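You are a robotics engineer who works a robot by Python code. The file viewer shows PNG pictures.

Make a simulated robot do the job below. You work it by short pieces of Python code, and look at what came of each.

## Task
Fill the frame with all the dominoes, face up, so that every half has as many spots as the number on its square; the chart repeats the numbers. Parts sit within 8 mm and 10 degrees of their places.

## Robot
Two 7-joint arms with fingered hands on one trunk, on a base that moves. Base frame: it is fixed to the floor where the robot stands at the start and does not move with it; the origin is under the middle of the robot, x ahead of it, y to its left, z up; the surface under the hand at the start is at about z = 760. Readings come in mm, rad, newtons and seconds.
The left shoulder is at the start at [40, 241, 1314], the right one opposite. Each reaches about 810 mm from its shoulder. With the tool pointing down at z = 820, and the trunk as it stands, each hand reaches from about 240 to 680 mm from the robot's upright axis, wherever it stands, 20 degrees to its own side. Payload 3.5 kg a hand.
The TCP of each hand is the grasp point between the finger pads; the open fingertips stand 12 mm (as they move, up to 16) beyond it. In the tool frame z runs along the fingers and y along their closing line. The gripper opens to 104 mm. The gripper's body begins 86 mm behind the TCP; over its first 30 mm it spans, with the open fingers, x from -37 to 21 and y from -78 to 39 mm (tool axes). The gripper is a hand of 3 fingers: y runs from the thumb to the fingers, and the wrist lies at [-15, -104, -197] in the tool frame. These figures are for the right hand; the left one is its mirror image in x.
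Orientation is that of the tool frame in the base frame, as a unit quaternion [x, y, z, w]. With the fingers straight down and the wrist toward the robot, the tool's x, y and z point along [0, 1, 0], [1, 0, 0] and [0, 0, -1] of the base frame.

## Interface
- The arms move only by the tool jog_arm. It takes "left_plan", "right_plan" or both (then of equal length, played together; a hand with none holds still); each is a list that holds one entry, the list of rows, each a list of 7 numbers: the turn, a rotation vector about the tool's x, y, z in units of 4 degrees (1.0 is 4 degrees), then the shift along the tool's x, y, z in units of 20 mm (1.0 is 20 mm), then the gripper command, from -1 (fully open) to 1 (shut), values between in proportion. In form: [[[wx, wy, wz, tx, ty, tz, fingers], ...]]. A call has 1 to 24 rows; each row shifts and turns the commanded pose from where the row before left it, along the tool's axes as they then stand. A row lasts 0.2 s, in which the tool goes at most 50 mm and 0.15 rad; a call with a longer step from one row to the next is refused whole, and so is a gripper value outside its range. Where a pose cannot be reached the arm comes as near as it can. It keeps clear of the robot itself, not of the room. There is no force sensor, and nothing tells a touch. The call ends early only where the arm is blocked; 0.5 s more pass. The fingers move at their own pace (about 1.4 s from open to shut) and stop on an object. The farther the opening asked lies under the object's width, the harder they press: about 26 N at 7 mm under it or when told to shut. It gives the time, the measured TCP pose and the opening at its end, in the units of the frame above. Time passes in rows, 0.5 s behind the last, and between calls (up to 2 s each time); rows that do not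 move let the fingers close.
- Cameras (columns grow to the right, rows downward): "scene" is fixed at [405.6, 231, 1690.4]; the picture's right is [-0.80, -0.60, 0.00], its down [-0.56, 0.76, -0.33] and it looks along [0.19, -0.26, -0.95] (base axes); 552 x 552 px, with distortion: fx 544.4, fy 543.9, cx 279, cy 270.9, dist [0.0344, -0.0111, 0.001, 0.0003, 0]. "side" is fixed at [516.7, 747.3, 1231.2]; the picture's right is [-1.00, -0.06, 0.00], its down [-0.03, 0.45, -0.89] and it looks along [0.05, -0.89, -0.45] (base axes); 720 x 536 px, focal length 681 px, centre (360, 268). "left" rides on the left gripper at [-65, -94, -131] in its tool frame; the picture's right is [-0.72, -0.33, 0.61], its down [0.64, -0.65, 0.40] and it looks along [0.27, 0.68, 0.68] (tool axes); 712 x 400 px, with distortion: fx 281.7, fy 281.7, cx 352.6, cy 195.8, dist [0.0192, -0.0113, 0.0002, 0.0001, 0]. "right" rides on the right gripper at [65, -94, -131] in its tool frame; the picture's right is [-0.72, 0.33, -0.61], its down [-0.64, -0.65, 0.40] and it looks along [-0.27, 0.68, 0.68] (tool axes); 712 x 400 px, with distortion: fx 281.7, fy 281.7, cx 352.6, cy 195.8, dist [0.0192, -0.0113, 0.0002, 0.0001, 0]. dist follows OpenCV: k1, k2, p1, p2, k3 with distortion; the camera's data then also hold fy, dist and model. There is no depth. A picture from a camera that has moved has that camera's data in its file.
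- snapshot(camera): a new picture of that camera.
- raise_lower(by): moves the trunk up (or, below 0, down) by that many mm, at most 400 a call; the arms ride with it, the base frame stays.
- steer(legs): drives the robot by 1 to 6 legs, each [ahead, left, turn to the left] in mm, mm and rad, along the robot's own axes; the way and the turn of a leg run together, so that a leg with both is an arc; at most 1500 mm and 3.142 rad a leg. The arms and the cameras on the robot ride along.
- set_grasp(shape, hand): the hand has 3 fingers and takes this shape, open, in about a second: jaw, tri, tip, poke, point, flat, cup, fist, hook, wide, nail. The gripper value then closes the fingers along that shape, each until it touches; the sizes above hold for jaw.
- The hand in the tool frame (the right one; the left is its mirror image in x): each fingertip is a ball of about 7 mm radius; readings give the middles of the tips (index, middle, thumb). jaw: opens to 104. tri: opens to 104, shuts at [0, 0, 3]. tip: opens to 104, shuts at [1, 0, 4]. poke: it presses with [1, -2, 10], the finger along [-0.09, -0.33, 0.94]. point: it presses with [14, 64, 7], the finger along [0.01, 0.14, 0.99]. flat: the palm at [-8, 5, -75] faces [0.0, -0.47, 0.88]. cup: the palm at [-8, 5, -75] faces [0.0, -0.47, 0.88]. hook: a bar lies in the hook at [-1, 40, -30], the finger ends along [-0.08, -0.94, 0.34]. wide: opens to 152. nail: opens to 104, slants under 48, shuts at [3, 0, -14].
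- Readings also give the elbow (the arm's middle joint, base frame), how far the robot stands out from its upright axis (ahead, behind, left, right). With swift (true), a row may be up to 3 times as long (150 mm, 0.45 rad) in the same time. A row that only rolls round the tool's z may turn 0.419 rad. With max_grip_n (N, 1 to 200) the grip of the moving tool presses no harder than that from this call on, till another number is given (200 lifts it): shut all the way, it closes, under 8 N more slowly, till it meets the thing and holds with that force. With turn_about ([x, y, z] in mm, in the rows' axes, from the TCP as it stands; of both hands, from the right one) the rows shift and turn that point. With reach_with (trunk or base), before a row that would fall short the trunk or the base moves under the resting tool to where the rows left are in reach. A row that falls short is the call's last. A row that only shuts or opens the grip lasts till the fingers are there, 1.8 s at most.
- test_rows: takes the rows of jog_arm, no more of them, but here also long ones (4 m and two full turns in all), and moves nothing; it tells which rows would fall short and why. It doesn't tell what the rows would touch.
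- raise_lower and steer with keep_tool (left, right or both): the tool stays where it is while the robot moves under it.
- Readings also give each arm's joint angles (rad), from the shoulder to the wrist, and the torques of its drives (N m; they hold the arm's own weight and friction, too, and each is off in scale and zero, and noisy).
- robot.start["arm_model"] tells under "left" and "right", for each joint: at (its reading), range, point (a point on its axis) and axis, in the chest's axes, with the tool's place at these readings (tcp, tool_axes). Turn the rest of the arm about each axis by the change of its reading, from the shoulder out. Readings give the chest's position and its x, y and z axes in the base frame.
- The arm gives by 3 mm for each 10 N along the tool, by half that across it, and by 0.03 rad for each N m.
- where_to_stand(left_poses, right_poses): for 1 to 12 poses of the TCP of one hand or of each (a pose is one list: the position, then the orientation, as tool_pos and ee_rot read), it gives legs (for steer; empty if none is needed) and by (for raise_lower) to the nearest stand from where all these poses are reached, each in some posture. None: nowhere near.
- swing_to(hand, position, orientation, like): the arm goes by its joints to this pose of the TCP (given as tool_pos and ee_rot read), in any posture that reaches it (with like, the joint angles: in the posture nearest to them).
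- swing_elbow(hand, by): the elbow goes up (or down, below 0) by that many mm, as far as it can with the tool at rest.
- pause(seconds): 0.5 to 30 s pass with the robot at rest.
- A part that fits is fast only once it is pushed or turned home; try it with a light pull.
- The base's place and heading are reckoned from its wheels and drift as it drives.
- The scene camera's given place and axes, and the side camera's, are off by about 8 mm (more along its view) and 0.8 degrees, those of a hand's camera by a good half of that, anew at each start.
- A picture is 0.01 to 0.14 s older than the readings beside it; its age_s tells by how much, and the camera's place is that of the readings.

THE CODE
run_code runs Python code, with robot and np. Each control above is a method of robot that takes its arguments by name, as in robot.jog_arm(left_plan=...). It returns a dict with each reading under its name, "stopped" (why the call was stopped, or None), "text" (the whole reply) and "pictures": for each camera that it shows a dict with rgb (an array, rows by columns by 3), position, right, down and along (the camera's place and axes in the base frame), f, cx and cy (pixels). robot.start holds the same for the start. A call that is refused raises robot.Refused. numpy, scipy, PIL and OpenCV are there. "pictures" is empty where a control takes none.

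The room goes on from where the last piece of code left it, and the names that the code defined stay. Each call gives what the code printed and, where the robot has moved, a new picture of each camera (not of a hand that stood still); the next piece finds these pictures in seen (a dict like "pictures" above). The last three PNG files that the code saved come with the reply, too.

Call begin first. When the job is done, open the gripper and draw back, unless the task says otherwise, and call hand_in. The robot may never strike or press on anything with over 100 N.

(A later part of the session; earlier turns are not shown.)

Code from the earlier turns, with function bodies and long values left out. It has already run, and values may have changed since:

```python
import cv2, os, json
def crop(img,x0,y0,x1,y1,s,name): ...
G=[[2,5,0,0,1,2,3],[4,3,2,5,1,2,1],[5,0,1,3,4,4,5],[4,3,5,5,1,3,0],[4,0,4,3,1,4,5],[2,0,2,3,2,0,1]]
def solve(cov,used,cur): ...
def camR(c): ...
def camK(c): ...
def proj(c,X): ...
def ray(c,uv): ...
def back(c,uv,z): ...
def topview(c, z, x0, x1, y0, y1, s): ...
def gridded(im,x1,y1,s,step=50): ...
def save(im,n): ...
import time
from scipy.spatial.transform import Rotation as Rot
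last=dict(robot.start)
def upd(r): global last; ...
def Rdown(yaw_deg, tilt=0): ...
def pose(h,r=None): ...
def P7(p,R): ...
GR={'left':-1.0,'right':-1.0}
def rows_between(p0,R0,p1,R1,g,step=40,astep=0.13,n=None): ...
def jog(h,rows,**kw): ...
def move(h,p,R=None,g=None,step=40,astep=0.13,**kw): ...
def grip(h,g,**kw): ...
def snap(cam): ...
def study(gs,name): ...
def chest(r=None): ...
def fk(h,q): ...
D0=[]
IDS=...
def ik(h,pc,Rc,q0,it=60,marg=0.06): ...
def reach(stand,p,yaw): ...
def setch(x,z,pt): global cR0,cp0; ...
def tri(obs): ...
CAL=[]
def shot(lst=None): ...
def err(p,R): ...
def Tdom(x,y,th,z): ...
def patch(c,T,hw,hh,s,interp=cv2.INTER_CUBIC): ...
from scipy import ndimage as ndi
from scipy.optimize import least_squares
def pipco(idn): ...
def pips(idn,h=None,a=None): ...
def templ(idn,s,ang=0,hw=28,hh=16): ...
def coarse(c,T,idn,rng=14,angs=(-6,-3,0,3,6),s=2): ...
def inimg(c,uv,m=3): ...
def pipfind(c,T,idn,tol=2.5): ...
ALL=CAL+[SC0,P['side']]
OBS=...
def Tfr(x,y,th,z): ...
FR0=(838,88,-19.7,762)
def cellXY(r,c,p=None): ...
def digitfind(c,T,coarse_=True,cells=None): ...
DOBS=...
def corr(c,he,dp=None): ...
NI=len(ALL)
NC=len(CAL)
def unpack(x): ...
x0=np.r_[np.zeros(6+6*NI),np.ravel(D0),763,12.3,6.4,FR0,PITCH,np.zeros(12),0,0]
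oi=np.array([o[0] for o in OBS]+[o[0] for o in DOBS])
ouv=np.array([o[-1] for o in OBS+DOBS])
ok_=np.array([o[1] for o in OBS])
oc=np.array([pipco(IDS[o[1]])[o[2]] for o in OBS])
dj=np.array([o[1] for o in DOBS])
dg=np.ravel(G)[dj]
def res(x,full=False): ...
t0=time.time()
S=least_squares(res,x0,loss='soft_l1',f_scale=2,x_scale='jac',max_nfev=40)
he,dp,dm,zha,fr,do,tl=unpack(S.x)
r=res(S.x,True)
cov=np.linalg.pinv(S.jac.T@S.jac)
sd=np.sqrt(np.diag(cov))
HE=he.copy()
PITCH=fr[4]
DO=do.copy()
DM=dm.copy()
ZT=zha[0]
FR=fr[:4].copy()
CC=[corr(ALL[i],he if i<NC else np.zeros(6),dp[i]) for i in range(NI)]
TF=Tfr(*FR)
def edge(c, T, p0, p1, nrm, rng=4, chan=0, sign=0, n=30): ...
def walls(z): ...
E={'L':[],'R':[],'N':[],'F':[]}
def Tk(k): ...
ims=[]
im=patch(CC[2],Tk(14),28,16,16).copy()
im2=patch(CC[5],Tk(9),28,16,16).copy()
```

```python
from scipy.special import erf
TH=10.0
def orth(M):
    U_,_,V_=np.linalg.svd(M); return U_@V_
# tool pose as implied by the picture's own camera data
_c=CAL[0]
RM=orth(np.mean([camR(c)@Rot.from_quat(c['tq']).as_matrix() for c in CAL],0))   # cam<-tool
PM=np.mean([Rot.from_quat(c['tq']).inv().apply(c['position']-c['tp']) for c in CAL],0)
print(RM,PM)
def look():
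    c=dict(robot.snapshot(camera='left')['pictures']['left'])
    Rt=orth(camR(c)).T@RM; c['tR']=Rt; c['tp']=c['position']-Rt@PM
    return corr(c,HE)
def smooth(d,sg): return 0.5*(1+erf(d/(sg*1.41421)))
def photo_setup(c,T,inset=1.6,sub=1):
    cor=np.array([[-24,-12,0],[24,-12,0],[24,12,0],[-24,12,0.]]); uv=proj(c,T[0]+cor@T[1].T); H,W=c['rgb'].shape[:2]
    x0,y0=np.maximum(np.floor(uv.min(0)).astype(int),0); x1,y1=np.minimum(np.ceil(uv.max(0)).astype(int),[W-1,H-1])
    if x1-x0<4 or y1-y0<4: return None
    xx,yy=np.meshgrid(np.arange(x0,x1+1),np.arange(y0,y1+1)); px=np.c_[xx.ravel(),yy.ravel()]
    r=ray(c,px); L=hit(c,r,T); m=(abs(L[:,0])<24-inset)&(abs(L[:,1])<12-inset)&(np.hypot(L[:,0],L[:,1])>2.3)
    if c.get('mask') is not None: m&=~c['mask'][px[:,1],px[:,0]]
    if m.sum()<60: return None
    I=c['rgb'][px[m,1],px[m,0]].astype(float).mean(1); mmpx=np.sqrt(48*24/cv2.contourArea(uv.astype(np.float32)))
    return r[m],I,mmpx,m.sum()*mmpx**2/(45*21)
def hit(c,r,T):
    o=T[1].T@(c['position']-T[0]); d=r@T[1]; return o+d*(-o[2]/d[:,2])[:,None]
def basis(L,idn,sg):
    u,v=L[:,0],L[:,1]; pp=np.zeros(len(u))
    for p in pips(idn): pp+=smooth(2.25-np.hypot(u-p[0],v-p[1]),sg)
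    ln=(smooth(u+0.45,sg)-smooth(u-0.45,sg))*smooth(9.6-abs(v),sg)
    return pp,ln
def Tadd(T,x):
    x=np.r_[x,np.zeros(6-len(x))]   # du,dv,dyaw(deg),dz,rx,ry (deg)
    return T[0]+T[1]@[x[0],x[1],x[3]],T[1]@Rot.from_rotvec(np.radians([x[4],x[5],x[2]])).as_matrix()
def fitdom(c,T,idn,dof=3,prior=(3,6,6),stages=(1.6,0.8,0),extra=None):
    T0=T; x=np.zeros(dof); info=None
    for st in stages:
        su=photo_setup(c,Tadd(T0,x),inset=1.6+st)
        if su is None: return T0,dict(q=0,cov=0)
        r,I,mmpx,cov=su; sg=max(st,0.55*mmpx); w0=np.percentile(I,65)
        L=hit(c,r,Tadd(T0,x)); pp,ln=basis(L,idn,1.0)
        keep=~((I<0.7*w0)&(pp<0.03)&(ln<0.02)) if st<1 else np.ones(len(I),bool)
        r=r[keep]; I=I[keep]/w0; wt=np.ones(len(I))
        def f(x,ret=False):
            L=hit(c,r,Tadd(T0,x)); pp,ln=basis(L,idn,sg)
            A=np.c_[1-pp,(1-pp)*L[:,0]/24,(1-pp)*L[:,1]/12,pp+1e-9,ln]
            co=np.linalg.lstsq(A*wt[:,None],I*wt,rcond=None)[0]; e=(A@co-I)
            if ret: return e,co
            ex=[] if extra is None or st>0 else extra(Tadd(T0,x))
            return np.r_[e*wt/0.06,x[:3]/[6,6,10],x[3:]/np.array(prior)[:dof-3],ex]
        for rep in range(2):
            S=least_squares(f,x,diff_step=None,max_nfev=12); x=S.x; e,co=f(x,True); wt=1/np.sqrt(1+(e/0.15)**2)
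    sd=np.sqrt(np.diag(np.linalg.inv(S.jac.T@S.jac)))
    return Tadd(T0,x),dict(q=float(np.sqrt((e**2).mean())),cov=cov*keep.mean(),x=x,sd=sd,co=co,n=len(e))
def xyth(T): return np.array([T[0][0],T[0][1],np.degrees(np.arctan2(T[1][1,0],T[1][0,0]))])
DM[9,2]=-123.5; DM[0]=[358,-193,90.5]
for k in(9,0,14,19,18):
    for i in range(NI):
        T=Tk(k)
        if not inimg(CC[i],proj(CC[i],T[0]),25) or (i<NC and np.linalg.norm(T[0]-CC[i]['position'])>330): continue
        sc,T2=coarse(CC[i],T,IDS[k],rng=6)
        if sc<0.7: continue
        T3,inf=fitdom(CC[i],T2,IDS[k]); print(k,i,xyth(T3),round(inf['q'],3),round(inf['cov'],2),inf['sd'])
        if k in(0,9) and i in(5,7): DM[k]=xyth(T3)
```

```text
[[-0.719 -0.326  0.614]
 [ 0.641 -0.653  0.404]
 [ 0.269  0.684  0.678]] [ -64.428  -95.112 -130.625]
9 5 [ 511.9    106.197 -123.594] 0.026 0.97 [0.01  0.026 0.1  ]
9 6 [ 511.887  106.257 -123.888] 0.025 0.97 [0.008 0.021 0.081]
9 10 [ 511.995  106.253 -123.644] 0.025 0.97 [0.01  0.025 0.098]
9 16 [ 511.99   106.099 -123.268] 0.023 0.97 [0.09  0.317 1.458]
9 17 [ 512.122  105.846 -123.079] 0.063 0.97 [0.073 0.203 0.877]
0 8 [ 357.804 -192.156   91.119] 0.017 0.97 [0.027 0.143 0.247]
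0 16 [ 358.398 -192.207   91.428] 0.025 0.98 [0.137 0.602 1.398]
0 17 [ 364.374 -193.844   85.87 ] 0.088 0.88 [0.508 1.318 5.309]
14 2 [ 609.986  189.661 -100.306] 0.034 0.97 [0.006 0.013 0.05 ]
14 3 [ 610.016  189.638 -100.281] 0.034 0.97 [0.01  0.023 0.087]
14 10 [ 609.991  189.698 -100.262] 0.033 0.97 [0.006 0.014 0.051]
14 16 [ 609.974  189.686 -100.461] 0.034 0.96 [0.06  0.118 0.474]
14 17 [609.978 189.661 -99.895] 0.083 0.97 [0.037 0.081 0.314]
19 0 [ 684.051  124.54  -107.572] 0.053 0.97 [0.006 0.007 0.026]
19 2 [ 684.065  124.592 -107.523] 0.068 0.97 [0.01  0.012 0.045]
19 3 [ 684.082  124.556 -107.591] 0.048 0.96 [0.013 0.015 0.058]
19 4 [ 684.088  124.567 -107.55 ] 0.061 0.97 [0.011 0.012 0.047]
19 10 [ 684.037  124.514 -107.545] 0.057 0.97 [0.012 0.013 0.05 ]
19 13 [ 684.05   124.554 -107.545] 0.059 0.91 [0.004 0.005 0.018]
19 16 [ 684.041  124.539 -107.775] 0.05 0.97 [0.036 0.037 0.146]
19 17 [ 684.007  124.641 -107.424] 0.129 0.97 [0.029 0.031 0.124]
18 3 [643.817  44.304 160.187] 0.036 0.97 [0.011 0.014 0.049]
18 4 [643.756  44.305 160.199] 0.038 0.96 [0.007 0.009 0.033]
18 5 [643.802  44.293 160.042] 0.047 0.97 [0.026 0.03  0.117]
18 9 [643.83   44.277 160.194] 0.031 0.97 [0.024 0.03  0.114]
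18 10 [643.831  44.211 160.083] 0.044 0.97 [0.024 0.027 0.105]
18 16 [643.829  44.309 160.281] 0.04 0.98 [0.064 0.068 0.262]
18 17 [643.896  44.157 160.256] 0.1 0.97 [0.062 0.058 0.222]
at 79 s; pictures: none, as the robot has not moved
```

```python
CMD=list(pose('left')); LOG=[]
def resync():
    global CMD; CMD=list(pose('left'))
def go(p=None,R=None,g=None,step=40,astep=0.13,hold=0,via=(),**kw):
    global CMD
    p0,R0=CMD; g=GR['left'] if g is None else g; rows=[]
    for w in list(via)+[(p,R)]:
        p1=p0 if w[0] is None else np.array(w[0],float); R1=R0 if w[1] is None else w[1]
        rows+=rows_between(p0,R0,p1,R1,g,w[2] if len(w)>2 else step,astep); p0,R0=p1,R1
    rows+=[[0,0,0,0,0,0,float(g)]]*hold
    for i in range(0,len(rows),24):
        r=upd(robot.jog_arm(left_plan=[rows[i:i+24]],**kw)); GR['left']=g
        if r['stopped'] or 'out of reach' in r['text']:
            print(r['text']); resync(); raise RuntimeError('move fell short')
    CMD=[p0,R0]; LOG.append((p0,R0,)+pose('left')); return r
def lag(): 
    p,R=pose('left'); return p-CMD[0],np.degrees((R*CMD[1].inv()).as_rotvec())
go((700,330,850),Rdown(-20),g=0.3,hold=1); print(lag())
go((700,330,785),step=20,hold=1); print(lag(),last['left_fingertips'])
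for z in np.arange(780,764,-1.5):
    go((700,330,z)); l=lag(); print(z,last['left_tool_pos'],l[0],l[1],last['left_fingertips'],last['left_joint torques'])
    if z==780: l0=l[0][2]
    if l[0][2]-l0>1.2: break
```

```text
(array([-2.4,  2.9,  0.7]), array([-0.347, -0.103,  0.05 ]))
(array([-2.9,  1. ,  0.1]), array([-0.347, -0.103,  0.05 ])) [[-0.5, 24.7, 4.7], [9.1, -3.6, -47.3], [0.3, -26.2, 2.7]]
780.0 [696.6, 329.8, 779.8] [-3.4 -0.2 -0.2] [-0.347 -0.103  0.05 ] [[-0.5, 24.7, 4.7], [9.1, -3.6, -47.3], [0.3, -26.2, 2.7]] [-5.73, 3.54, 3.74, 3.47, 0.05, 0.64, 0.08]
778.5 [696.7, 330.8, 777.9] [-3.3  0.8 -0.6] [-0.347 -0.103  0.05 ] [[-0.5, 24.7, 4.7], [9.1, -3.6, -47.3], [0.3, -26.2, 2.7]] [-5.49, 3.64, 3.44, 3.41, 0.13, 0.61, 0.06]
777.0 [697.4, 331.2, 777.8] [-2.6  1.2  0.8] [-0.347 -0.103  0.05 ] [[-0.5, 24.7, 4.7], [9.1, -3.6, -47.3], [0.3, -26.2, 2.7]] [-5.58, 3.66, 3.64, 3.25, 0.08, 0.63, 0.06]
775.5 [697.1, 331.0, 776.1] [-2.9  1.   0.6] [-0.347 -0.103  0.05 ] [[-0.5, 24.7, 4.7], [9.1, -3.6, -47.3], [0.3, -26.2, 2.7]] [-5.68, 3.83, 3.54, 3.58, 0.09, 0.67, 0.05]
774.0 [696.9, 331.4, 775.9] [-3.1  1.4  1.9] [-0.347 -0.103  0.05 ] [[-0.5, 24.7, 4.7], [9.1, -3.6, -47.3], [0.3, -26.2, 2.7]] [-5.67, 3.68, 3.66, 3.4, 0.1, 0.65, 0.03]
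at 85 s; pictures: scene, left, side
```

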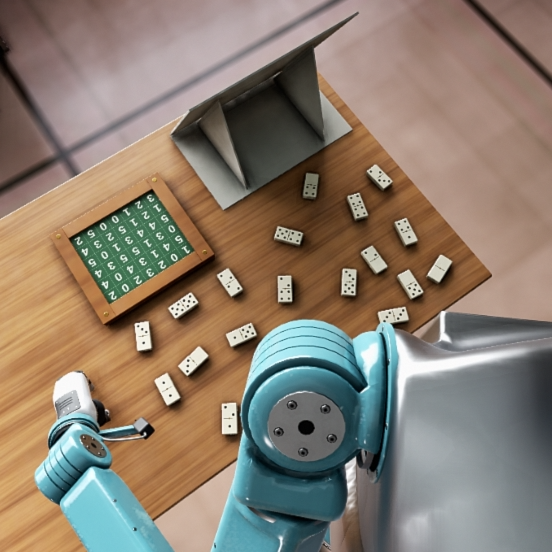

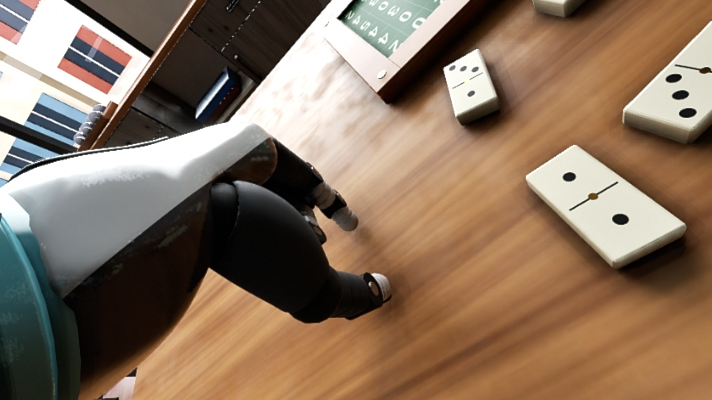

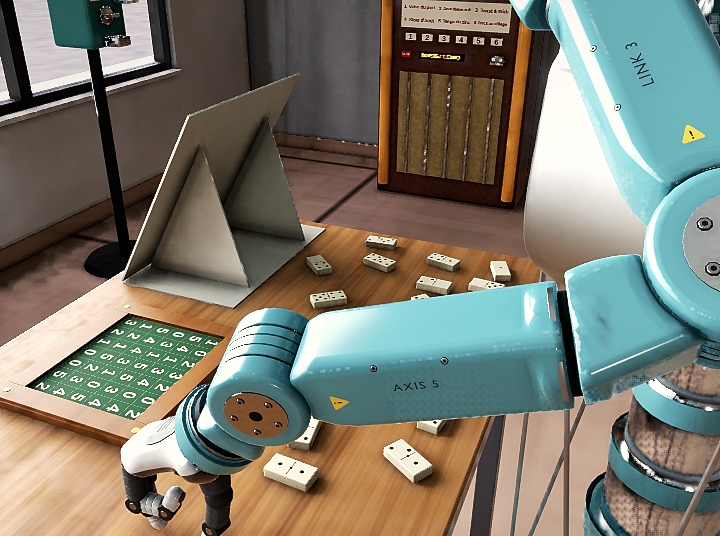

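```python
TABLE={k:Tk(k) for k in range(21)}   # dominoes whose pose is known
def localize(c,doms,frame_cells=None,pr=(0.004,1.2),verbose=False,extra=()):
    c0=c; x=np.zeros(6)
    for it in range(2):
        X=[];UV=[]
        for k,T in doms.items():
            if np.linalg.norm(T[0]-c['position'])>380 or not inimg(c,proj(c,T[0]),-40): continue
            pp=pips(IDS[k])
            for j,uv in pipfind(c,T,IDS[k],tol=3 if it==0 else 1.0): X.append(T[0]+T[1]@pp[j]); UV.append(uv)
        if frame_cells is not None and len(frame_cells):
            for j,uv in digitfind(c,TF,False,frame_cells):
                X.append(TF[0]+TF[1]@(cellXY(j//7,j%7)+np.r_[DO[G[j//7][j%7]],0])); UV.append(uv)
        for fn in extra:
            for a,b in fn(c): X.append(a); UV.append(b)
        if len(X)<3: c=dict(c0); c['n']=len(X); c['rms']=9; c['dp']=x; c['sd']=np.ones(6); return c
        X=np.array(X);UV=np.array(UV)
        def f(x): return np.r_[(proj(corr(c0,np.zeros(6),x),X)-UV).ravel()/0.12,x[:3]/pr[0],x[3:]/pr[1]]
        S=least_squares(f,x,loss='cauchy',f_scale=2.5,x_scale=[.002]*3+[.5]*3) if it else least_squares(f,x,loss='soft_l1',f_scale=2.5,x_scale=[.002]*3+[.5]*3)
        x=S.x; c=corr(c0,np.zeros(6),x)
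    e=np.linalg.norm(proj(c,X)-UV,axis=1)
    c['tp']=c0['tp']+x[3:]; c['tR']=Rot.from_rotvec(x[:3]).as_matrix()@c0['tR']; c['n']=len(X); c['rms']=float(np.median(e)); c['dp']=x; c['e']=e; c['X']=X
    c['sd']=np.sqrt(np.diag(np.linalg.inv(S.jac.T@S.jac)))
    return c
def tips(): return np.array(last['left_fingertips'])
go((660,290,790),Rdown(-35),hold=1)
for z in [782,779,777,775.5,774,772.5,771,769.5,768]:
    go((660,290,z),hold=1); c=localize(look(),TABLE); print(z,last['left_tool_pos'],c['tp'],c['n'],round(c['rms'],2),c['sd'][3:],np.degrees((Rot.from_matrix(c['tR'])*CMD[1].inv()).as_rotvec()),tips()[[0,2]].ravel())
    d=c['tp'][2]-z
    if z==782: l0=d
    if d-l0>1.5: break
save(c['rgb'],'a.png')
go((660,290,800))
```

```text
782 [658.6, 289.7, 782.2] [657.676 289.267 782.964] 13 0.06 [0.104 0.085 0.226] [-0.091 -0.228  0.225] [ -0.5  24.7   4.7   0.3 -26.2   2.7]
779 [657.0, 289.8, 779.4] [657.656 289.049 779.974] 16 0.07 [0.098 0.083 0.204] [-0.108 -0.229  0.255] [ -0.5  24.7   4.7   0.3 -26.2   2.7]
777 [658.9, 290.4, 777.6] [658.592 289.77  777.73 ] 15 0.06 [0.107 0.091 0.261] [-0.122 -0.19   0.259] [ -0.5  24.7   4.7   0.3 -26.2   2.7]
775.5 [658.7, 290.4, 777.0] [658.403 289.989 776.509] 11 0.08 [0.117 0.098 0.303] [-0.083 -0.163  0.297] [ -0.5  24.7   4.7   0.3 -26.2   2.7]
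774 [658.7, 290.8, 774.0] [657.939 289.735 775.037] 11 0.08 [0.117 0.097 0.292] [-0.029 -0.245  0.319] [ -0.5  24.7   4.7   0.3 -26.2   2.7]
772.5 [656.9, 289.8, 772.7] [657.736 290.354 773.675] 12 0.05 [0.114 0.099 0.284] [-0.136 -0.245  0.238] [ -0.5  24.7   4.7   0.3 -26.2   2.7]
771 [657.6, 291.3, 772.1] [657.588 290.486 772.38 ] 15 0.07 [0.112 0.1   0.255] [-0.129 -0.153  0.234] [ -0.5  24.7   4.7   0.3 -26.2   2.7]
769.5 [657.7, 291.3, 772.0] [657.533 290.536 772.351] 11 0.07 [0.118 0.103 0.289] [-0.046 -0.144  0.263] [ -0.5  24.7   4.7   0.3 -26.2   2.7]
at 91 s; pictures: scene, left, side, a.png
```

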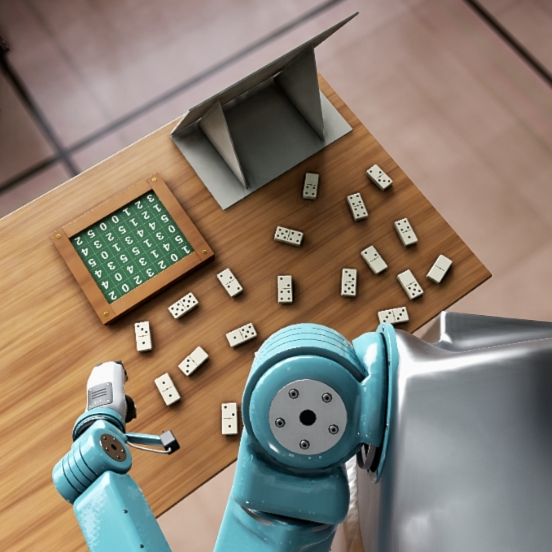

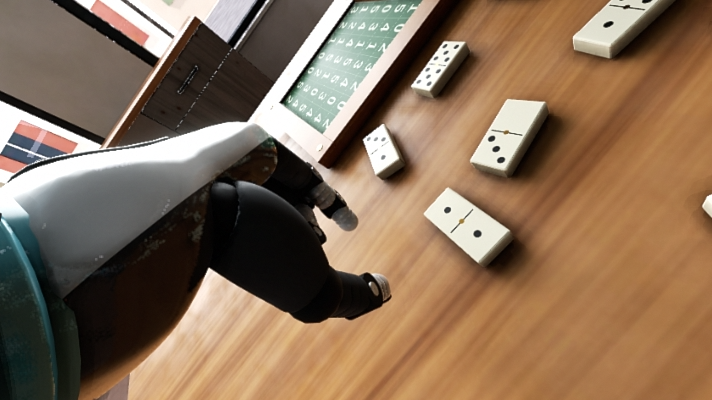

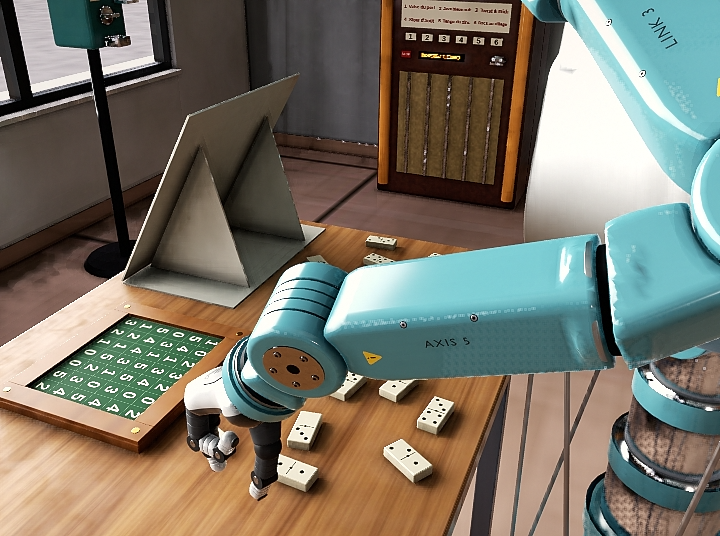

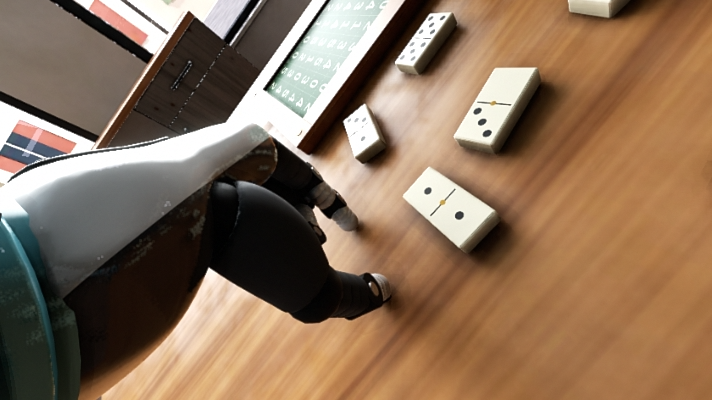

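```python
def gw(w): return float(1-2*w/104)
def ztab(p): return ZT-TH+tl[0]*(p[0]-700)/1000+tl[1]*(p[1]-100)/1000
def yawof(R):
    M=R.as_matrix() if hasattr(R,'as_matrix') else R
    return np.degrees(np.arctan2(M[1,1],M[0,1]))
def wrap(a,m=360): return (a+m/2)%m-m/2
def rel(c,T): return c['tR'].T@(T[0]-c['tp']),c['tR'].T@T[1]
def unrel(c,Tr): return c['tp']+c['tR']@Tr[0],c['tR']@Tr[1]
def relstr(Tr):
    M=np.diag([1,-1,-1.])@Tr[1]; n=M[:,2]
    return f"pos {Tr[0].round(2)} yaw {np.degrees(np.arctan2(M[1,0],M[0,0])):.1f} tilt {np.degrees(n[0]):.1f},{np.degrees(n[1]):.1f}"
def servo(c,p,R,**kw):
    # move so that the tool as seen (c) comes to p,R
    dR=R*Rot.from_matrix(c['tR']).inv()
    return go(CMD[0]+(np.array(p)-c['tp']),dR*CMD[1],**kw)
def outline(c,Ts,s=3,box=(290,130,470,330),col=(255,0,0)):
    x0,y0,x1,y1=box; im=cv2.resize(c['rgb'][y0:y1,x0:x1],None,fx=s,fy=s,interpolation=cv2.INTER_CUBIC)
    cor=np.array([[-24,-12,0],[24,-12,0],[24,12,0],[-24,12,0.]])
    for T in Ts:
        uv=(proj(c,T[0]+cor@T[1].T)-[x0,y0]+0.5)*s-0.5
        cv2.polylines(im,[np.round(uv*16).astype(np.int32)],True,col,1,cv2.LINE_AA,4)
    return im
k=15; T=TABLE[k]; yaw=xyth(T)[2]-180
pg=np.r_[T[0][:2],ztab(T[0])+10.6+3]
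go(pg+[0,0,22],Rdown(yaw),g=gw(62),hold=1)
c=localize(look(),TABLE); print(c['n'],c['rms'],c['tp']-pg)
servo(c,pg,Rdown(yaw),step=10,hold=1)
c=localize(look(),TABLE); print(c['n'],c['rms'],c['tp']-pg,tips()); ims=[outline(c,[T])]
T1,inf=fitdom(c,T,IDS[k]); print(relstr(rel(c,T1)),inf)
r=grip('left',1,max_grip_n=6); go(hold=2); print(last['left_gripper_width'],tips())
del TABLE[k]
c=localize(look(),TABLE); T2,inf=fitdom(c,T1,IDS[k],6); print(relstr(rel(c,T2)),inf); ims.append(outline(c,[T2])); Tr=rel(c,T2)
go(CMD[0]+[0,0,25],step=8,hold=1); print(last['left_gripper_width'],tips())
c=localize(look(),TABLE); T3,inf=fitdom(c,unrel(c,Tr),IDS[k],6); print(relstr(rel(c,T3)),inf); ims.append(outline(c,[T3]))
save(np.hstack(ims),'a.png')
```

```text
19 0.10460080770508308 [-2.261 -0.287 24.346]
14 0.07924926269609311 [ 0.652  0.818 -0.421] [[  0.2  37.2   3.9]
 [  9.1  -3.6 -47.3]
 [  0.3 -38.9   3. ]]
pos [-1.02 -0.25  3.18] yaw 89.7 tilt -0.2,0.1 {'q': 0.05691217283654704, 'cov': np.float64(0.9641422155433239), 'x': array([-0.017,  0.021, -0.384]), 'sd': array([0.013, 0.018, 0.076]), 'co': array([ 0.977,  0.042, -0.048,  0.183, -0.658]), 'n': 1922}
43.5 [[  0.1  27.5   4.1]
 [  9.3  -4.5 -59. ]
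 [  0.8 -30.7   2.9]]
pos [1.23 1.42 7.89] yaw 88.6 tilt 2.8,3.5 {'q': 0.07318062758780532, 'cov': np.float64(0.8510137243171174), 'x': array([-1.646, -2.352, -1.104, -4.574,  2.885,  3.359]), 'sd': array([0.393, 0.273, 0.21 , 0.571, 0.377, 0.392]), 'co': array([ 0.977,  0.062, -0.073,  0.094, -0.673]), 'n': 1499}
43.5 [[  0.1  27.5   4.1]
 [  9.8  -3.  -58.8]
 [  0.8 -30.7   2.9]]
pos [1.53 1.79 8.5 ] yaw 88.4 tilt 2.7,4.0 {'q': 0.07312198307845647, 'cov': np.float64(0.8502451014871373), 'x': array([-0.333, -0.336, -0.3  , -0.617, -0.129,  0.53 ]), 'sd': array([0.371, 0.325, 0.226, 0.607, 0.396, 0.415]), 'co': array([ 0.975,  0.067, -0.072,  0.075, -0.679]), 'n': 1487}
at 97 s; pictures: scene, left, side, a.png
```

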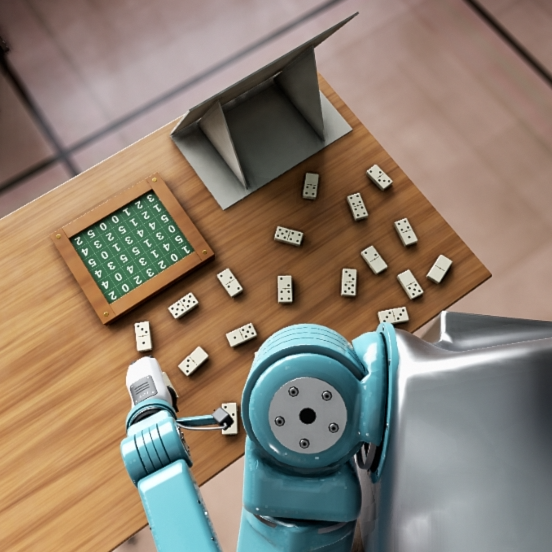

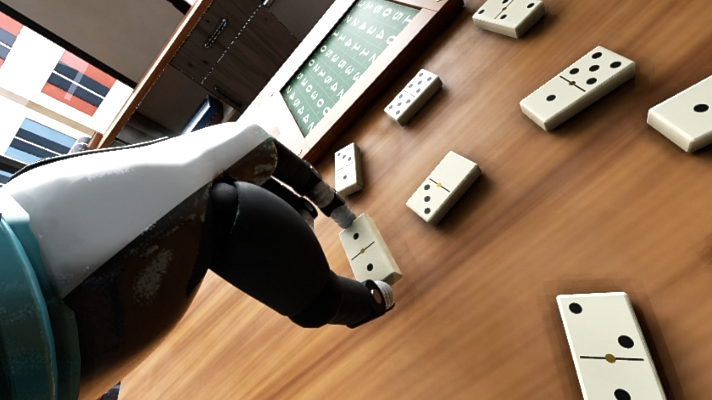

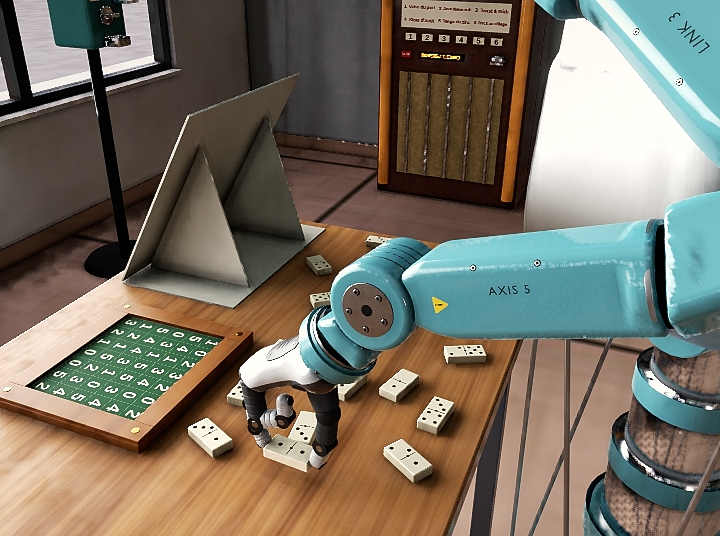

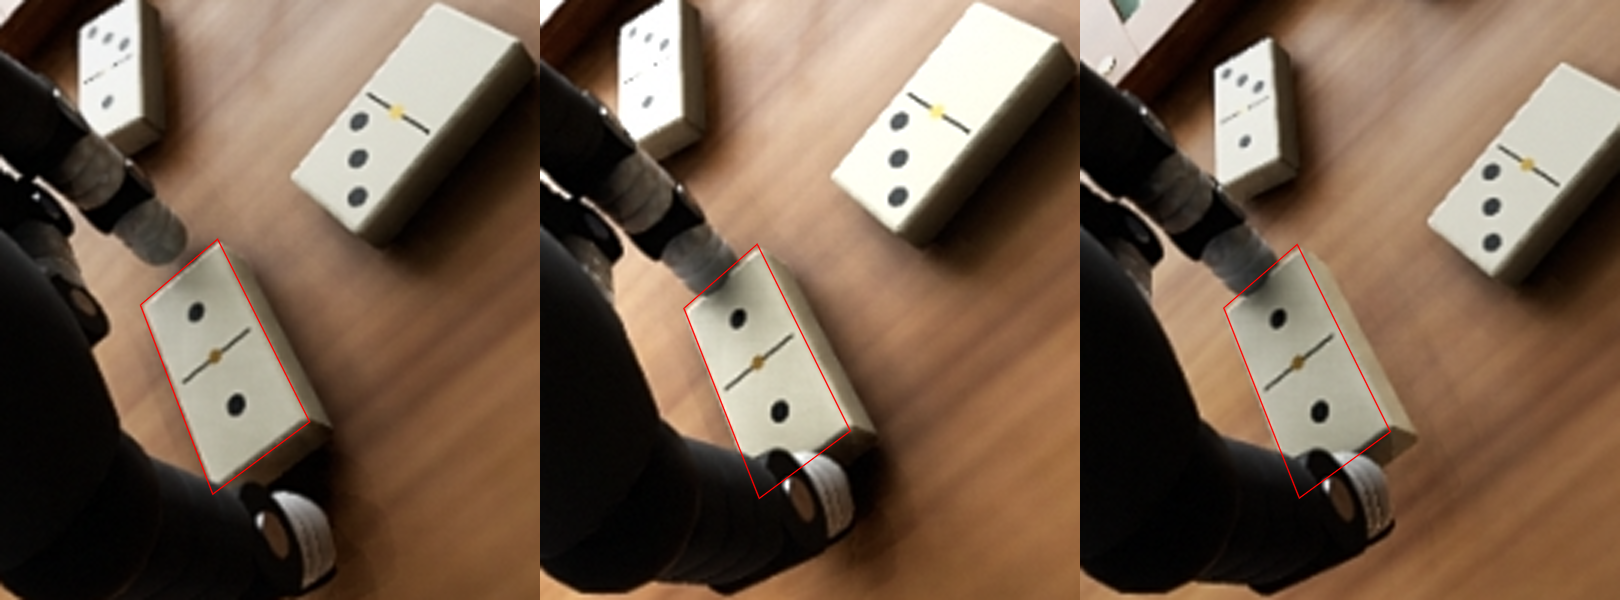

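```python
RHO=1.0
def sil_edges(c,T,n=14):
    # silhouette edges: list of (axis point, direction, outward dir) in the domino's frame
    o=T[1].T@(c['position']-T[0]); out=[]
    for ax,hl,ol in((0,24,12),(1,12,24)):
        for sg in(-1,1):
            z=-TH+RHO if sg*o[ax]>hl else -RHO
            for t in np.linspace(-ol+2.5,ol-2.5,int(ol*0.9)):
                p=np.zeros(3); p[ax]=sg*(hl-RHO); p[1-ax]=t; p[2]=z; d=np.zeros(3); d[1-ax]=1; nn=np.zeros(3); nn[ax]=sg
                out.append((p,d,nn))
    return [np.array(a) for a in zip(*out)]
def sil_pts(c,T,p,d,nn):
    o=T[1].T@(c['position']-T[0]); m=np.cross(p-o,d); m/=np.linalg.norm(m,axis=1)[:,None]; m*=np.sign((m*nn).sum(1))[:,None]
    return p+RHO*m,m
def edge_term(c,T,rng=3.0,sig=0.35):
    p,d,nn=sil_edges(c,T); q,m=sil_pts(c,T,p,d,nn); W=lambda L:T[0]+L@T[1].T
    uv=proj(c,W(q)); tg=proj(c,W(q+d))-uv; tg/=np.linalg.norm(tg,axis=1)[:,None]; nr=np.c_[-tg[:,1],tg[:,0]]
    nr*=np.sign(((proj(c,W(q+m))-uv)*nr).sum(1))[:,None]
    o=np.arange(-rng-1,rng+1.01,0.25); img=c['rgb'][...,2].astype(np.float32)*0.6+c['rgb'][...,1].astype(np.float32)*0.4; pr=0
    for tt in(-1,0,1):
        S_=(uv[:,None]+o[None,:,None]*nr[:,None]+tt*tg[:,None]).astype(np.float32); pr=pr+cv2.remap(img,S_[...,0],S_[...,1],cv2.INTER_LINEAR)/3
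    gr=-np.gradient(ndi.gaussian_filter1d(pr,1.5,axis=1),axis=1)*4; gr[:,:3]=0; gr[:,-3:]=0; j=gr.argmax(1); gm=gr.max(1)
    w=np.clip(gr-0.5*gm[:,None],0,None)*(abs(o[None]-o[j][:,None])<1.5); off=(w*o).sum(1)/(w.sum(1)+1e-9)
    ok=(gm>9)&np.array([inimg(c,u) for u in uv]); e=uv+off[:,None]*nr
    if c.get('mask') is not None:
        ii=np.clip(np.round(uv).astype(int),0,[711,399]); ok&=~c['mask'][ii[:,1],ii[:,0]]
    p,d,nn,e,nr=p[ok],d[ok],nn[ok],e[ok],nr[ok]
    def f(T2,raw=False):
        q,_=sil_pts(c,T2,p,d,nn); r=((proj(c,T2[0]+q@T2[1].T)-e)*nr).sum(1)
        if raw: return r,p,e
        r=r/sig; return np.sign(r)*np.sqrt(4*np.log1p(r*r/4))
    return f
def handmask(c):
    t=tips(); m=np.zeros((400,712),np.uint8)
    for p,dirn,r in((t[2],np.array([0,-0.5,-0.86]),9.5),(t[0],np.array([0,0.5,-0.86]),7.5)):
        for s_ in np.arange(0,45,3):
            X=c['tp']+c['tR']@(p+dirn*s_); uv=proj(c,X); d=np.linalg.norm(X-c['position']); rr=r+(2.5 if s_>10 else 0)
            cv2.circle(m,tuple(int(v) for v in np.round(uv)),int(c['f']*rr/d*1.05+1),1,-1)
    return m>0
def fit6(c,T,idn,prior=(3,6,6)):
    T1,inf=fitdom(c,T,idn,3)
    for rng in(3,1.5):
        f=edge_term(c,T1,rng); T1,inf=fitdom(c,T1,idn,6,prior=prior,stages=(0,),extra=f)
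    r=f(T1,True)[0]; inf['erms']=float(np.median(abs(r))) if len(r) else 9; inf['ne']=len(r)
    return T1,inf
for k,i in[(9,5),(9,6),(14,2),(14,3),(18,4),(18,3),(13,5),(12,9),(5,8),(0,8),(20,0),(19,3)]:
    T=Tk(k); T1,inf=fit6(CC[i],T,IDS[k]); f=edge_term(CC[i],T); r,p,e=f(T,True)
    print(k,i,T[1].T@(T1[0]-T[0]),np.degrees(Rot.from_matrix(T[1].T@T1[1]).as_rotvec()),round(inf['erms'],2),inf['ne'],'top',np.median(r[p[:,2]>-3]).round(2),'bot',np.median(r[p[:,2]<-3]).round(2) if (p[:,2]<-3).any() else '')
k=15;c=localize(look(),TABLE); c['mask']=handmask(c); T3,inf=fit6(c,unrel(c,rel(c,(c['tp']+c['tR']@np.array([-1,-0.3,3.2]),T3[1]))),IDS[k]); print(relstr(rel(c,T3)),inf)
c2=dict(c); c2['rgb']=c['rgb'].copy(); c2['rgb'][c['mask'],2]=180
save(outline(c2,[T3],5),'a.png')
```

```text
9 5 [ 0.168  0.056 -0.507] [-0.433  0.705 -0.08 ] 0.09 62 top 0.12 bot -0.15
9 6 [ 0.035 -0.01  -0.569] [ 1.769  0.639 -0.059] 0.18 62 top -0.09 bot -0.24
14 2 [ 0.686  0.027 -1.271] [ 0.667 -0.381  0.192] 0.25 62 top 0.13 bot -0.15
14 3 [-0.168  0.447 -0.922] [-2.616 -0.392  0.425] 0.17 62 top 0.11 bot 0.22
18 4 [-0.006 -0.189 -0.878] [ 0.918  1.531 -0.187] 0.1 62 top 0.21 bot 2.92
18 3 [-0.636  0.331 -0.93 ] [-0.49   0.343  0.247] 0.16 62 top 0.34 bot -0.23
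13 5 [ 0.122  0.266 -0.616] [-0.819 -0.399 -0.306] 0.22 62 top 0.02 bot -0.19
12 9 [-0.576 -0.091 -1.122] [-0.08   0.467 -0.035] 0.21 61 top -0.07 bot 0.39
5 8 [ 0.028  0.045 -0.085] [-1.12   0.769  0.611] 0.11 62 top 0.12 bot -0.25
0 8 [-1.544  0.758 -2.314] [-0.789  0.514  1.222] 0.13 62 top 0.75 bot 0.02
20 0 [-0.179 -0.57  -2.102] [ 0.24   0.953 -0.126] 0.21 62 top 0.03 bot 2.84
19 3 [-0.028  0.4   -0.515] [-0.756  0.124  0.034] 0.14 60 top 0.08 bot -0.33
pos [-0.48 -1.14  4.29] yaw 89.7 tilt 0.7,1.3 {'q': 0.06748503132371508, 'cov': np.float64(0.820979279528898), 'x': array([ 0.069,  0.052,  0.023,  0.105, -0.028, -0.057]), 'sd': array([0.22 , 0.163, 0.121, 0.331, 0.229, 0.227]), 'co': array([ 0.976,  0.06 , -0.063,  0.106, -0.661]), 'n': 1652, 'erms': 0.2608431391979055, 'ne': 41}
at 97 s; pictures: a.png
```

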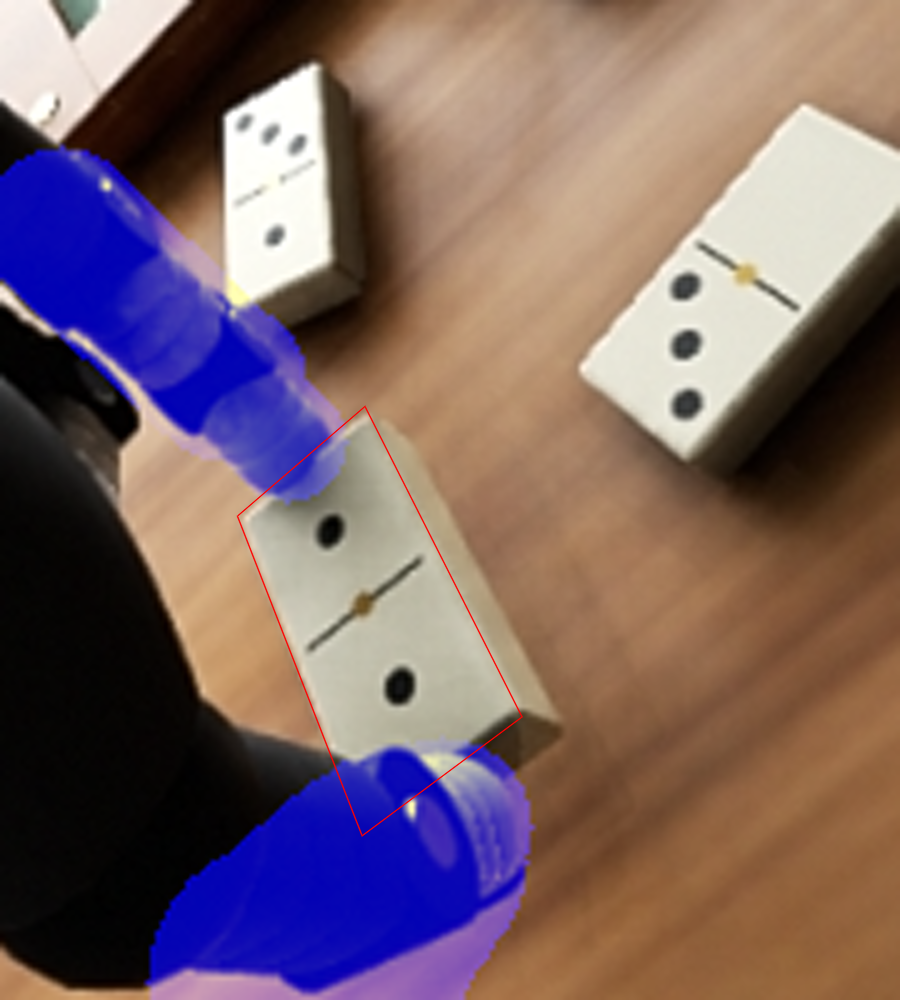

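```python
LH=9.6
def basis(L,idn,sg):
    u,v=L[:,0],L[:,1]; pp=np.zeros(len(u)); dr=np.zeros(len(u))
    for p in pips(idn):
        d=2.15-np.hypot(u-p[0],v-p[1]); pp+=smooth(d,sg); dr+=np.exp(-0.5*(d/sg)**2)
    ln=(smooth(u+0.45,sg)-smooth(u-0.45,sg))*smooth(LH-abs(v),sg)
    return pp,ln,dr
def fitdom(c,T,idn,dof=3,prior=(3,6,6),stages=(1.6,0.8,0),extra=None):
    T0=T; x=np.zeros(dof)
    for st in stages:
        su=photo_setup(c,Tadd(T0,x),inset=1.6+st)
        if su is None: return T0,dict(q=9,cov=0,sd=np.ones(dof)*9,x=x,co=np.zeros(9))
        r,I,mmpx,cov=su; sg=max(st,0.55*mmpx); w0=np.percentile(I,65)
        L=hit(c,r,Tadd(T0,x)); pp,ln,_=basis(L,idn,1.0)
        keep=~((I<0.6*w0)&(pp<0.03)&(ln<0.02)) if st<1 else np.ones(len(I),bool)
        r=r[keep]; I=I[keep]/w0; wt=np.ones(len(I))
        def f(x,ret=False):
            L=hit(c,r,Tadd(T0,x)); pp,ln,dr=basis(L,idn,sg); u=L[:,0]/24; v=L[:,1]/12; b=1-pp
            A=np.c_[b,b*u,b*v,pp+1e-9,ln,b*u*u,b*v*v,b*u*v,dr+1e-9*u]
            co=np.linalg.lstsq(A*wt[:,None],I*wt,rcond=None)[0]; e=(A@co-I)
            if ret: return e,co
            ex=[] if extra is None or st>0 else extra(Tadd(T0,x))
            return np.r_[e*wt/0.06,x[:3]/[6,6,10],x[3:]/np.array(prior)[:dof-3],ex]
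        for rep in range(2):
            S=least_squares(f,x,max_nfev=12); x=S.x; e,co=f(x,True); wt=1/np.sqrt(1+(e/0.15)**2)
    sd=np.sqrt(np.diag(np.linalg.inv(S.jac.T@S.jac)))
    return Tadd(T0,x),dict(q=float(np.sqrt((e**2).mean())),cov=cov*keep.mean(),x=x,sd=sd,co=co,n=len(e))
tests=[(9,5),(9,6),(14,2),(14,3),(18,4),(18,3),(13,5),(12,9),(5,8),(20,0),(19,3),(14,10),(9,10)]
for LH in(9.2,9.6,10.0):
    out=[]
    for k,i in tests:
        T=Tk(k); T1,inf=fit6(CC[i],T,IDS[k]); out.append(np.r_[T[1].T@(T1[0]-T[0]),np.degrees(Rot.from_matrix(T[1].T@T1[1]).as_rotvec()),inf['q']])
    out=np.array(out); print(LH,out.mean(0),out.std(0),out[:,2])
LH=9.6
k=15;c=localize(look(),TABLE); c['mask']=handmask(c); T3,inf=fit6(c,T3,IDS[k]); print(relstr(rel(c,T3)),inf['sd'],inf['erms'])
```

```text
9.2 [-0.131 -0.041  0.155 -0.067  0.421 -0.005  0.023] [0.357 0.103 0.531 0.978 0.432 0.083 0.003] [ 0.837  0.336  0.274 -0.201 -0.296  0.248  0.226  0.207 -0.027 -0.955 -0.132  0.131  1.364]
9.6 [-0.077 -0.016 -0.025 -0.051  0.369  0.02   0.023] [0.226 0.093 0.38  0.804 0.397 0.133 0.003] [ 0.323  0.072 -0.098 -0.286 -0.292  0.035  0.13   0.074 -0.03  -0.936 -0.136 -0.005  0.822]
10.0 [-0.071 -0.006 -0.068 -0.087  0.361  0.035  0.026] [0.211 0.095 0.362 0.803 0.398 0.158 0.002] [ 0.187  0.061 -0.199 -0.319 -0.311 -0.059  0.112  0.036 -0.026 -0.939 -0.139 -0.042  0.755]
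pos [-0.95 -1.82  3.32] yaw 90.1 tilt 0.1,0.5 [0.219 0.153 0.115 0.321 0.208 0.218] 0.1007702651484188
at 97 s; pictures: none, as the robot has not moved
```

```python
PLACED={}; HELD=None
def freecells():
    occ=set()
    for k in PLACED:
        for rc in TGT[k]['cells']:
            occ|={(rc[0]+a,rc[1]+b) for a in(-1,0,1) for b in(-1,0,1) if a==0 or b==0}
    return {(r,c) for r in range(6) for c in range(7)}-occ
def loc(skip=(),cells=True):
    c=look(); d={k:T for k,T in {**TABLE,**PLACED}.items() if k not in skip}
    near=np.linalg.norm(c['tp'][:2]-TF[0][:2])<260
    c=localize(c,d,freecells() if near and cells else None); c['mask']=handmask(c); return c
def pick(k,yaw,clear=3,force=6,ztable=None,show=None,extra_open=13,off=(0,0)):
    global HELD
    T=TABLE[k]; ends=abs(wrap(yaw-xyth(T)[2],180))<45; w=48 if ends else 24
    R=Rdown(yaw); zt=T[0][2]-TH
    pg=np.r_[T[0][:2],zt+10.6+clear]-R.apply([off[0],-1.5+off[1],0])
    if np.linalg.norm(CMD[0]-pg)>30 or abs(wrap(yawof(CMD[1])-yaw))>3 or abs(GR['left']-gw(w+extra_open))>0.01: go(pg+[0,0,18],R,g=gw(w+extra_open),hold=1)
    c=loc(skip=(k,))
    if c['n']<6: c=loc()
    sc,T1=coarse(c,T,IDS[k],rng=5,angs=(-3,0,3)); T1,inf=fitdom(c,T1,IDS[k]); 
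    if inf['q']>0.08 or np.linalg.norm(T1[0]-T[0])>4: print('pick: odd fit',k,sc,inf,T1[0]-T[0]); raise RuntimeError
    yaw=yaw+wrap(xyth(T1)[2]-yaw,90); R=Rdown(yaw); TABLE[k]=T=T1
    pg=np.r_[T[0][:2],zt+10.6+clear]-R.apply([off[0],-1.5+off[1],0])
    servo(c,pg,R,step=10,hold=1)
    for it in range(2):
        c=loc(); e=c['tp']-pg
        if abs(e[2])<0.5 and np.hypot(*e[:2])<0.9: break
        servo(c,pg,R,hold=1)
    grip('left',1,max_grip_n=force); go(hold=1); del TABLE[k]
    c=loc(); T2,inf=fitdom(c,T,IDS[k]); Tr0=rel(c,T2)
    go(CMD[0]+[0,0,24],step=8,hold=1)
    c=loc(); T3,inf=fit6(c,unrel(c,Tr0),IDS[k],prior=(0.7,4,4)); Tr=rel(c,T3)
    print(f'pick {k} e',e.round(1),'w',last['left_gripper_width'],'| on table',relstr(Tr0),'| lifted',relstr(Tr),'q',round(inf['q'],3),round(inf.get('erms',9),2))
    HELD=dict(k=k,Tr=Tr,w=w,c=c)
    if inf['q']>0.09 or last['left_gripper_width']<w-9: raise RuntimeError('pick looks wrong')
    return c
def toolfor(Td,Tr,level=1.0):
    R=Td[1]@Tr[1].T
    if level<1:
        R0=Rdown(yawof(R)); R=(Rot.from_rotvec((Rot.from_matrix(R)*R0.inv()).as_rotvec()*level)*R0).as_matrix()
    return Td[0]-R@Tr[0],Rot.from_matrix(R)
def heldnow(c,refit=True):
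    T=unrel(c,HELD['Tr'])
    if refit:
        T1,inf=fitdom(c,T,IDS[HELD['k']],3,stages=(0.8,0))
        if inf['q']<0.09: return T1,inf
        print('held fit poor',inf['q'])
    return T,None
def domerr(T,Td):
    d=Td[1].T@(T[0]-Td[0]); rv=np.degrees(Rot.from_matrix(Td[1].T@T[1]).as_rotvec()); return np.r_[d,rv]
def align(Td,tol=0.3,atol=0.5,ztol=0.5,n=5,verbose=True,step=10):
    for it in range(n+1):
        c=loc(); T,inf=heldnow(c); e=domerr(T,Td)
        if verbose: print('   align',e.round(2),c['n'],round(c['rms'],2))
        if (abs(e[:2]).max()<tol and abs(e[2])<ztol and abs(e[5])<atol) or it==n: break
        p,R=toolfor(Td,rel(c,T)); servo(c,p,R,hold=1,step=step)
    return c,T,e
def release(extra=6):
    global HELD
    grip('left',gw(HELD['w']+extra)); go(hold=1); h=HELD; HELD=None; return h
def landed(k,Td,rng=5):
    c=loc(skip=(k,)); sc,T1=coarse(c,Td,IDS[k],rng=rng,angs=(-6,-3,0,3,6)); T1,inf=fitdom(c,T1,IDS[k]); return c,T1,inf
def up(T,dz): return T[0]+[0,0,dz],T[1]
def droptest(k,Td,drop):
    p,R=toolfor(up(Td,drop+4),HELD['Tr']); go(p,R,hold=1,step=20)
    c,T,e=align(up(Td,drop),verbose=False); release(); go(CMD[0]+[0,0,20],step=10,hold=1)
    c,T1,inf=landed(k,Td); TABLE[k]=T1; print('drop',drop,'held err',e.round(2),'landed-held',(domerr(T1,Td)-e)[[0,1,5]].round(2),'q',round(inf['q'],3))
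HELD=dict(k=15,Tr=rel(c,T3),w=48)
Td=Tk(15); t0=time.time()
droptest(15,Td,7.5)
for cl,dr in((3,7.5),(5,5.5),(5,1)):
    pick(15,-23.5,clear=cl); droptest(15,Td,dr)
print(time.time()-t0)
```

```text
drop 7.5 held err [ 0.47  0.18  0.22  0.41 -0.2   0.2 ] landed-held [ 1.12  0.71 -0.29] q 0.02
pick 15 e [-0.2 -0.6  0.3] w 42.3 | on table pos [ 0.37 -1.66  4.06] yaw 89.7 tilt -0.1,0.0 | lifted pos [ 0.3  -1.87  3.95] yaw 89.5 tilt 0.5,0.4 q 0.051 0.1
drop 7.5 held err [ 0.29 -0.28  0.24 -0.08  0.11 -0.01] landed-held [-0.53 -0.38  0.17] q 0.023
pick 15 e [ 0.2 -0.1  0.4] w 33.8 | on table pos [-0.06 -3.52  8.22] yaw 89.3 tilt -0.1,-0.0 | lifted pos [-0.89 -4.15  8.03] yaw 90.0 tilt -7.8,0.8 q 0.088 0.17
Traceback (most recent call last):
  File "code26", line 73, in <module>
    pick(15,-23.5,clear=cl); droptest(15,Td,dr)
    ~~~~^^^^^^^^^^^^^^^^^^^
  File "code26", line 36, in pick
    if inf['q']>0.09 or last['left_gripper_width']<w-9: raise RuntimeError('pick looks wrong')
                                                        ^^^^^^^^^^^^^^^^^^^^^^^^^^^^^^^^^^^^^^
RuntimeError: pick looks wrong
at 116 s; pictures: scene, left, side
```

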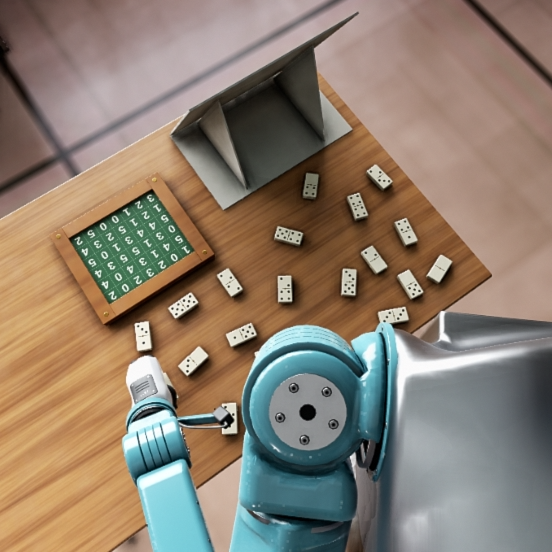

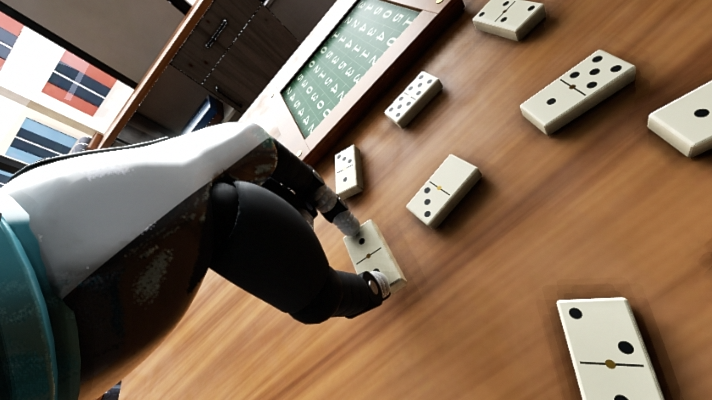

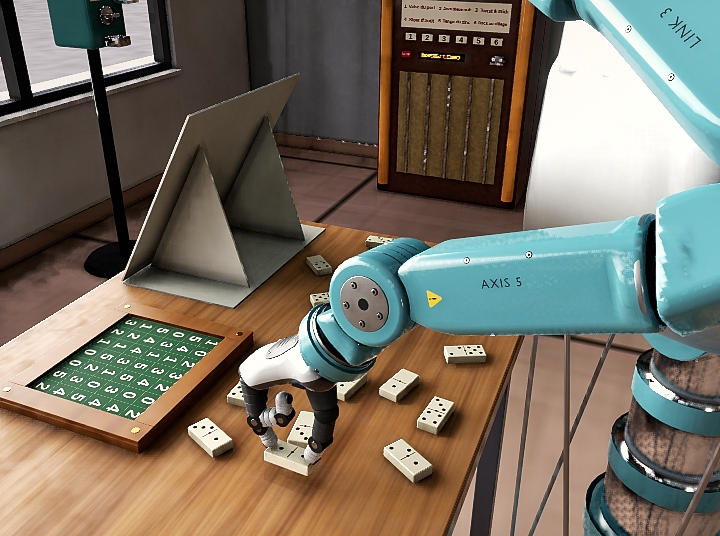

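```python
go(CMD[0]-[0,0,23],step=6,hold=1); release(12); go(CMD[0]+[0,0,20],step=10,hold=1)
c,T1,inf=landed(15,Td,8); TABLE[15]=T1; print(domerr(T1,Td),inf['q'])
for cl,dr,F in((2.5,7.5,3),(2.5,7.5,3),(2.5,3,3),(2.5,7.5,6),(2.5,0.7,6)):
    pick(15,-23.5,clear=cl,force=F); print(tips()[[0,2]].ravel()); droptest(15,Td,dr)
```

```text
[5.52  0.287 0.    0.    0.    0.537] 0.020967990152883084
pick 15 e [-0.2 -0.  -0.2] w 44.3 | on table pos [ 0.51 -2.23  3.04] yaw 91.0 tilt -0.1,0.1 | lifted pos [ 0.66 -2.7   2.61] yaw 89.9 tilt -0.0,0.6 q 0.051 0.13
[  0.1  27.2   3.5   0.5 -32.2   2.8]
drop 7.5 held err [-0.28  0.09  0.37 -0.08 -0.29  0.06] landed-held [ 0.7  -0.72  0.61] q 0.022
pick 15 e [ 0.1 -0.1 -0.1] w 45.0 | on table pos [ 0.33 -1.3   2.86] yaw 90.6 tilt -0.1,0.2 | lifted pos [ 0.19 -1.52  2.57] yaw 90.3 tilt 0.4,0.2 q 0.048 0.14
[  0.6  28.1   4.5  -0.3 -31.1   2.8]
drop 7.5 held err [-0.22  0.87 -0.12 -0.01  0.17  0.04] landed-held [ 1.36 -0.41  0.7 ] q 0.02
pick 15 e [-0.1 -0.2  0.2] w 42.3 | on table pos [ 0.09 -2.04  3.58] yaw 89.5 tilt -0.0,-0.1 | lifted pos [-0.09 -2.27  3.29] yaw 89.4 tilt 0.6,-0.3 q 0.052 0.13
[  0.9  27.2   3.7   0.5 -31.    3.4]
drop 3 held err [ 0.18  0.52 -0.2  -0.13 -0.24 -0.02] landed-held [0.41 0.39 0.32] q 0.021
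pick 15 e [-0.3  0.   0.3] w 44.4 | on table pos [ 0.3  -1.64  3.44] yaw 90.5 tilt -0.0,-0.1 | lifted pos [ 0.29 -1.65  3.49] yaw 90.4 tilt 0.3,-0.1 q 0.048 0.15
[ -0.8  26.9   4.2  -0.2 -31.1   2.1]
drop 7.5 held err [-1.13  0.97  0.27  0.32  0.05  0.  ] landed-held [ 0.36 -1.09 -1.94] q 0.023
pick 15 e [-0.7  0.2  0.3] w 42.6 | on table pos [-0.02 -1.86  3.48] yaw 90.2 tilt 0.1,-0.1 | lifted pos [-0.01 -1.83  3.59] yaw 90.1 tilt 0.4,-0.0 q 0.051 0.13
[  0.7  28.    3.7  -0.4 -31.3   3.4]
drop 0.7 held err [-0.21  0.09  0.4  -0.07  0.26 -0.09] landed-held [ 0.05 -0.23  0.18] q 0.021
at 171 s; pictures: scene, left, side
```

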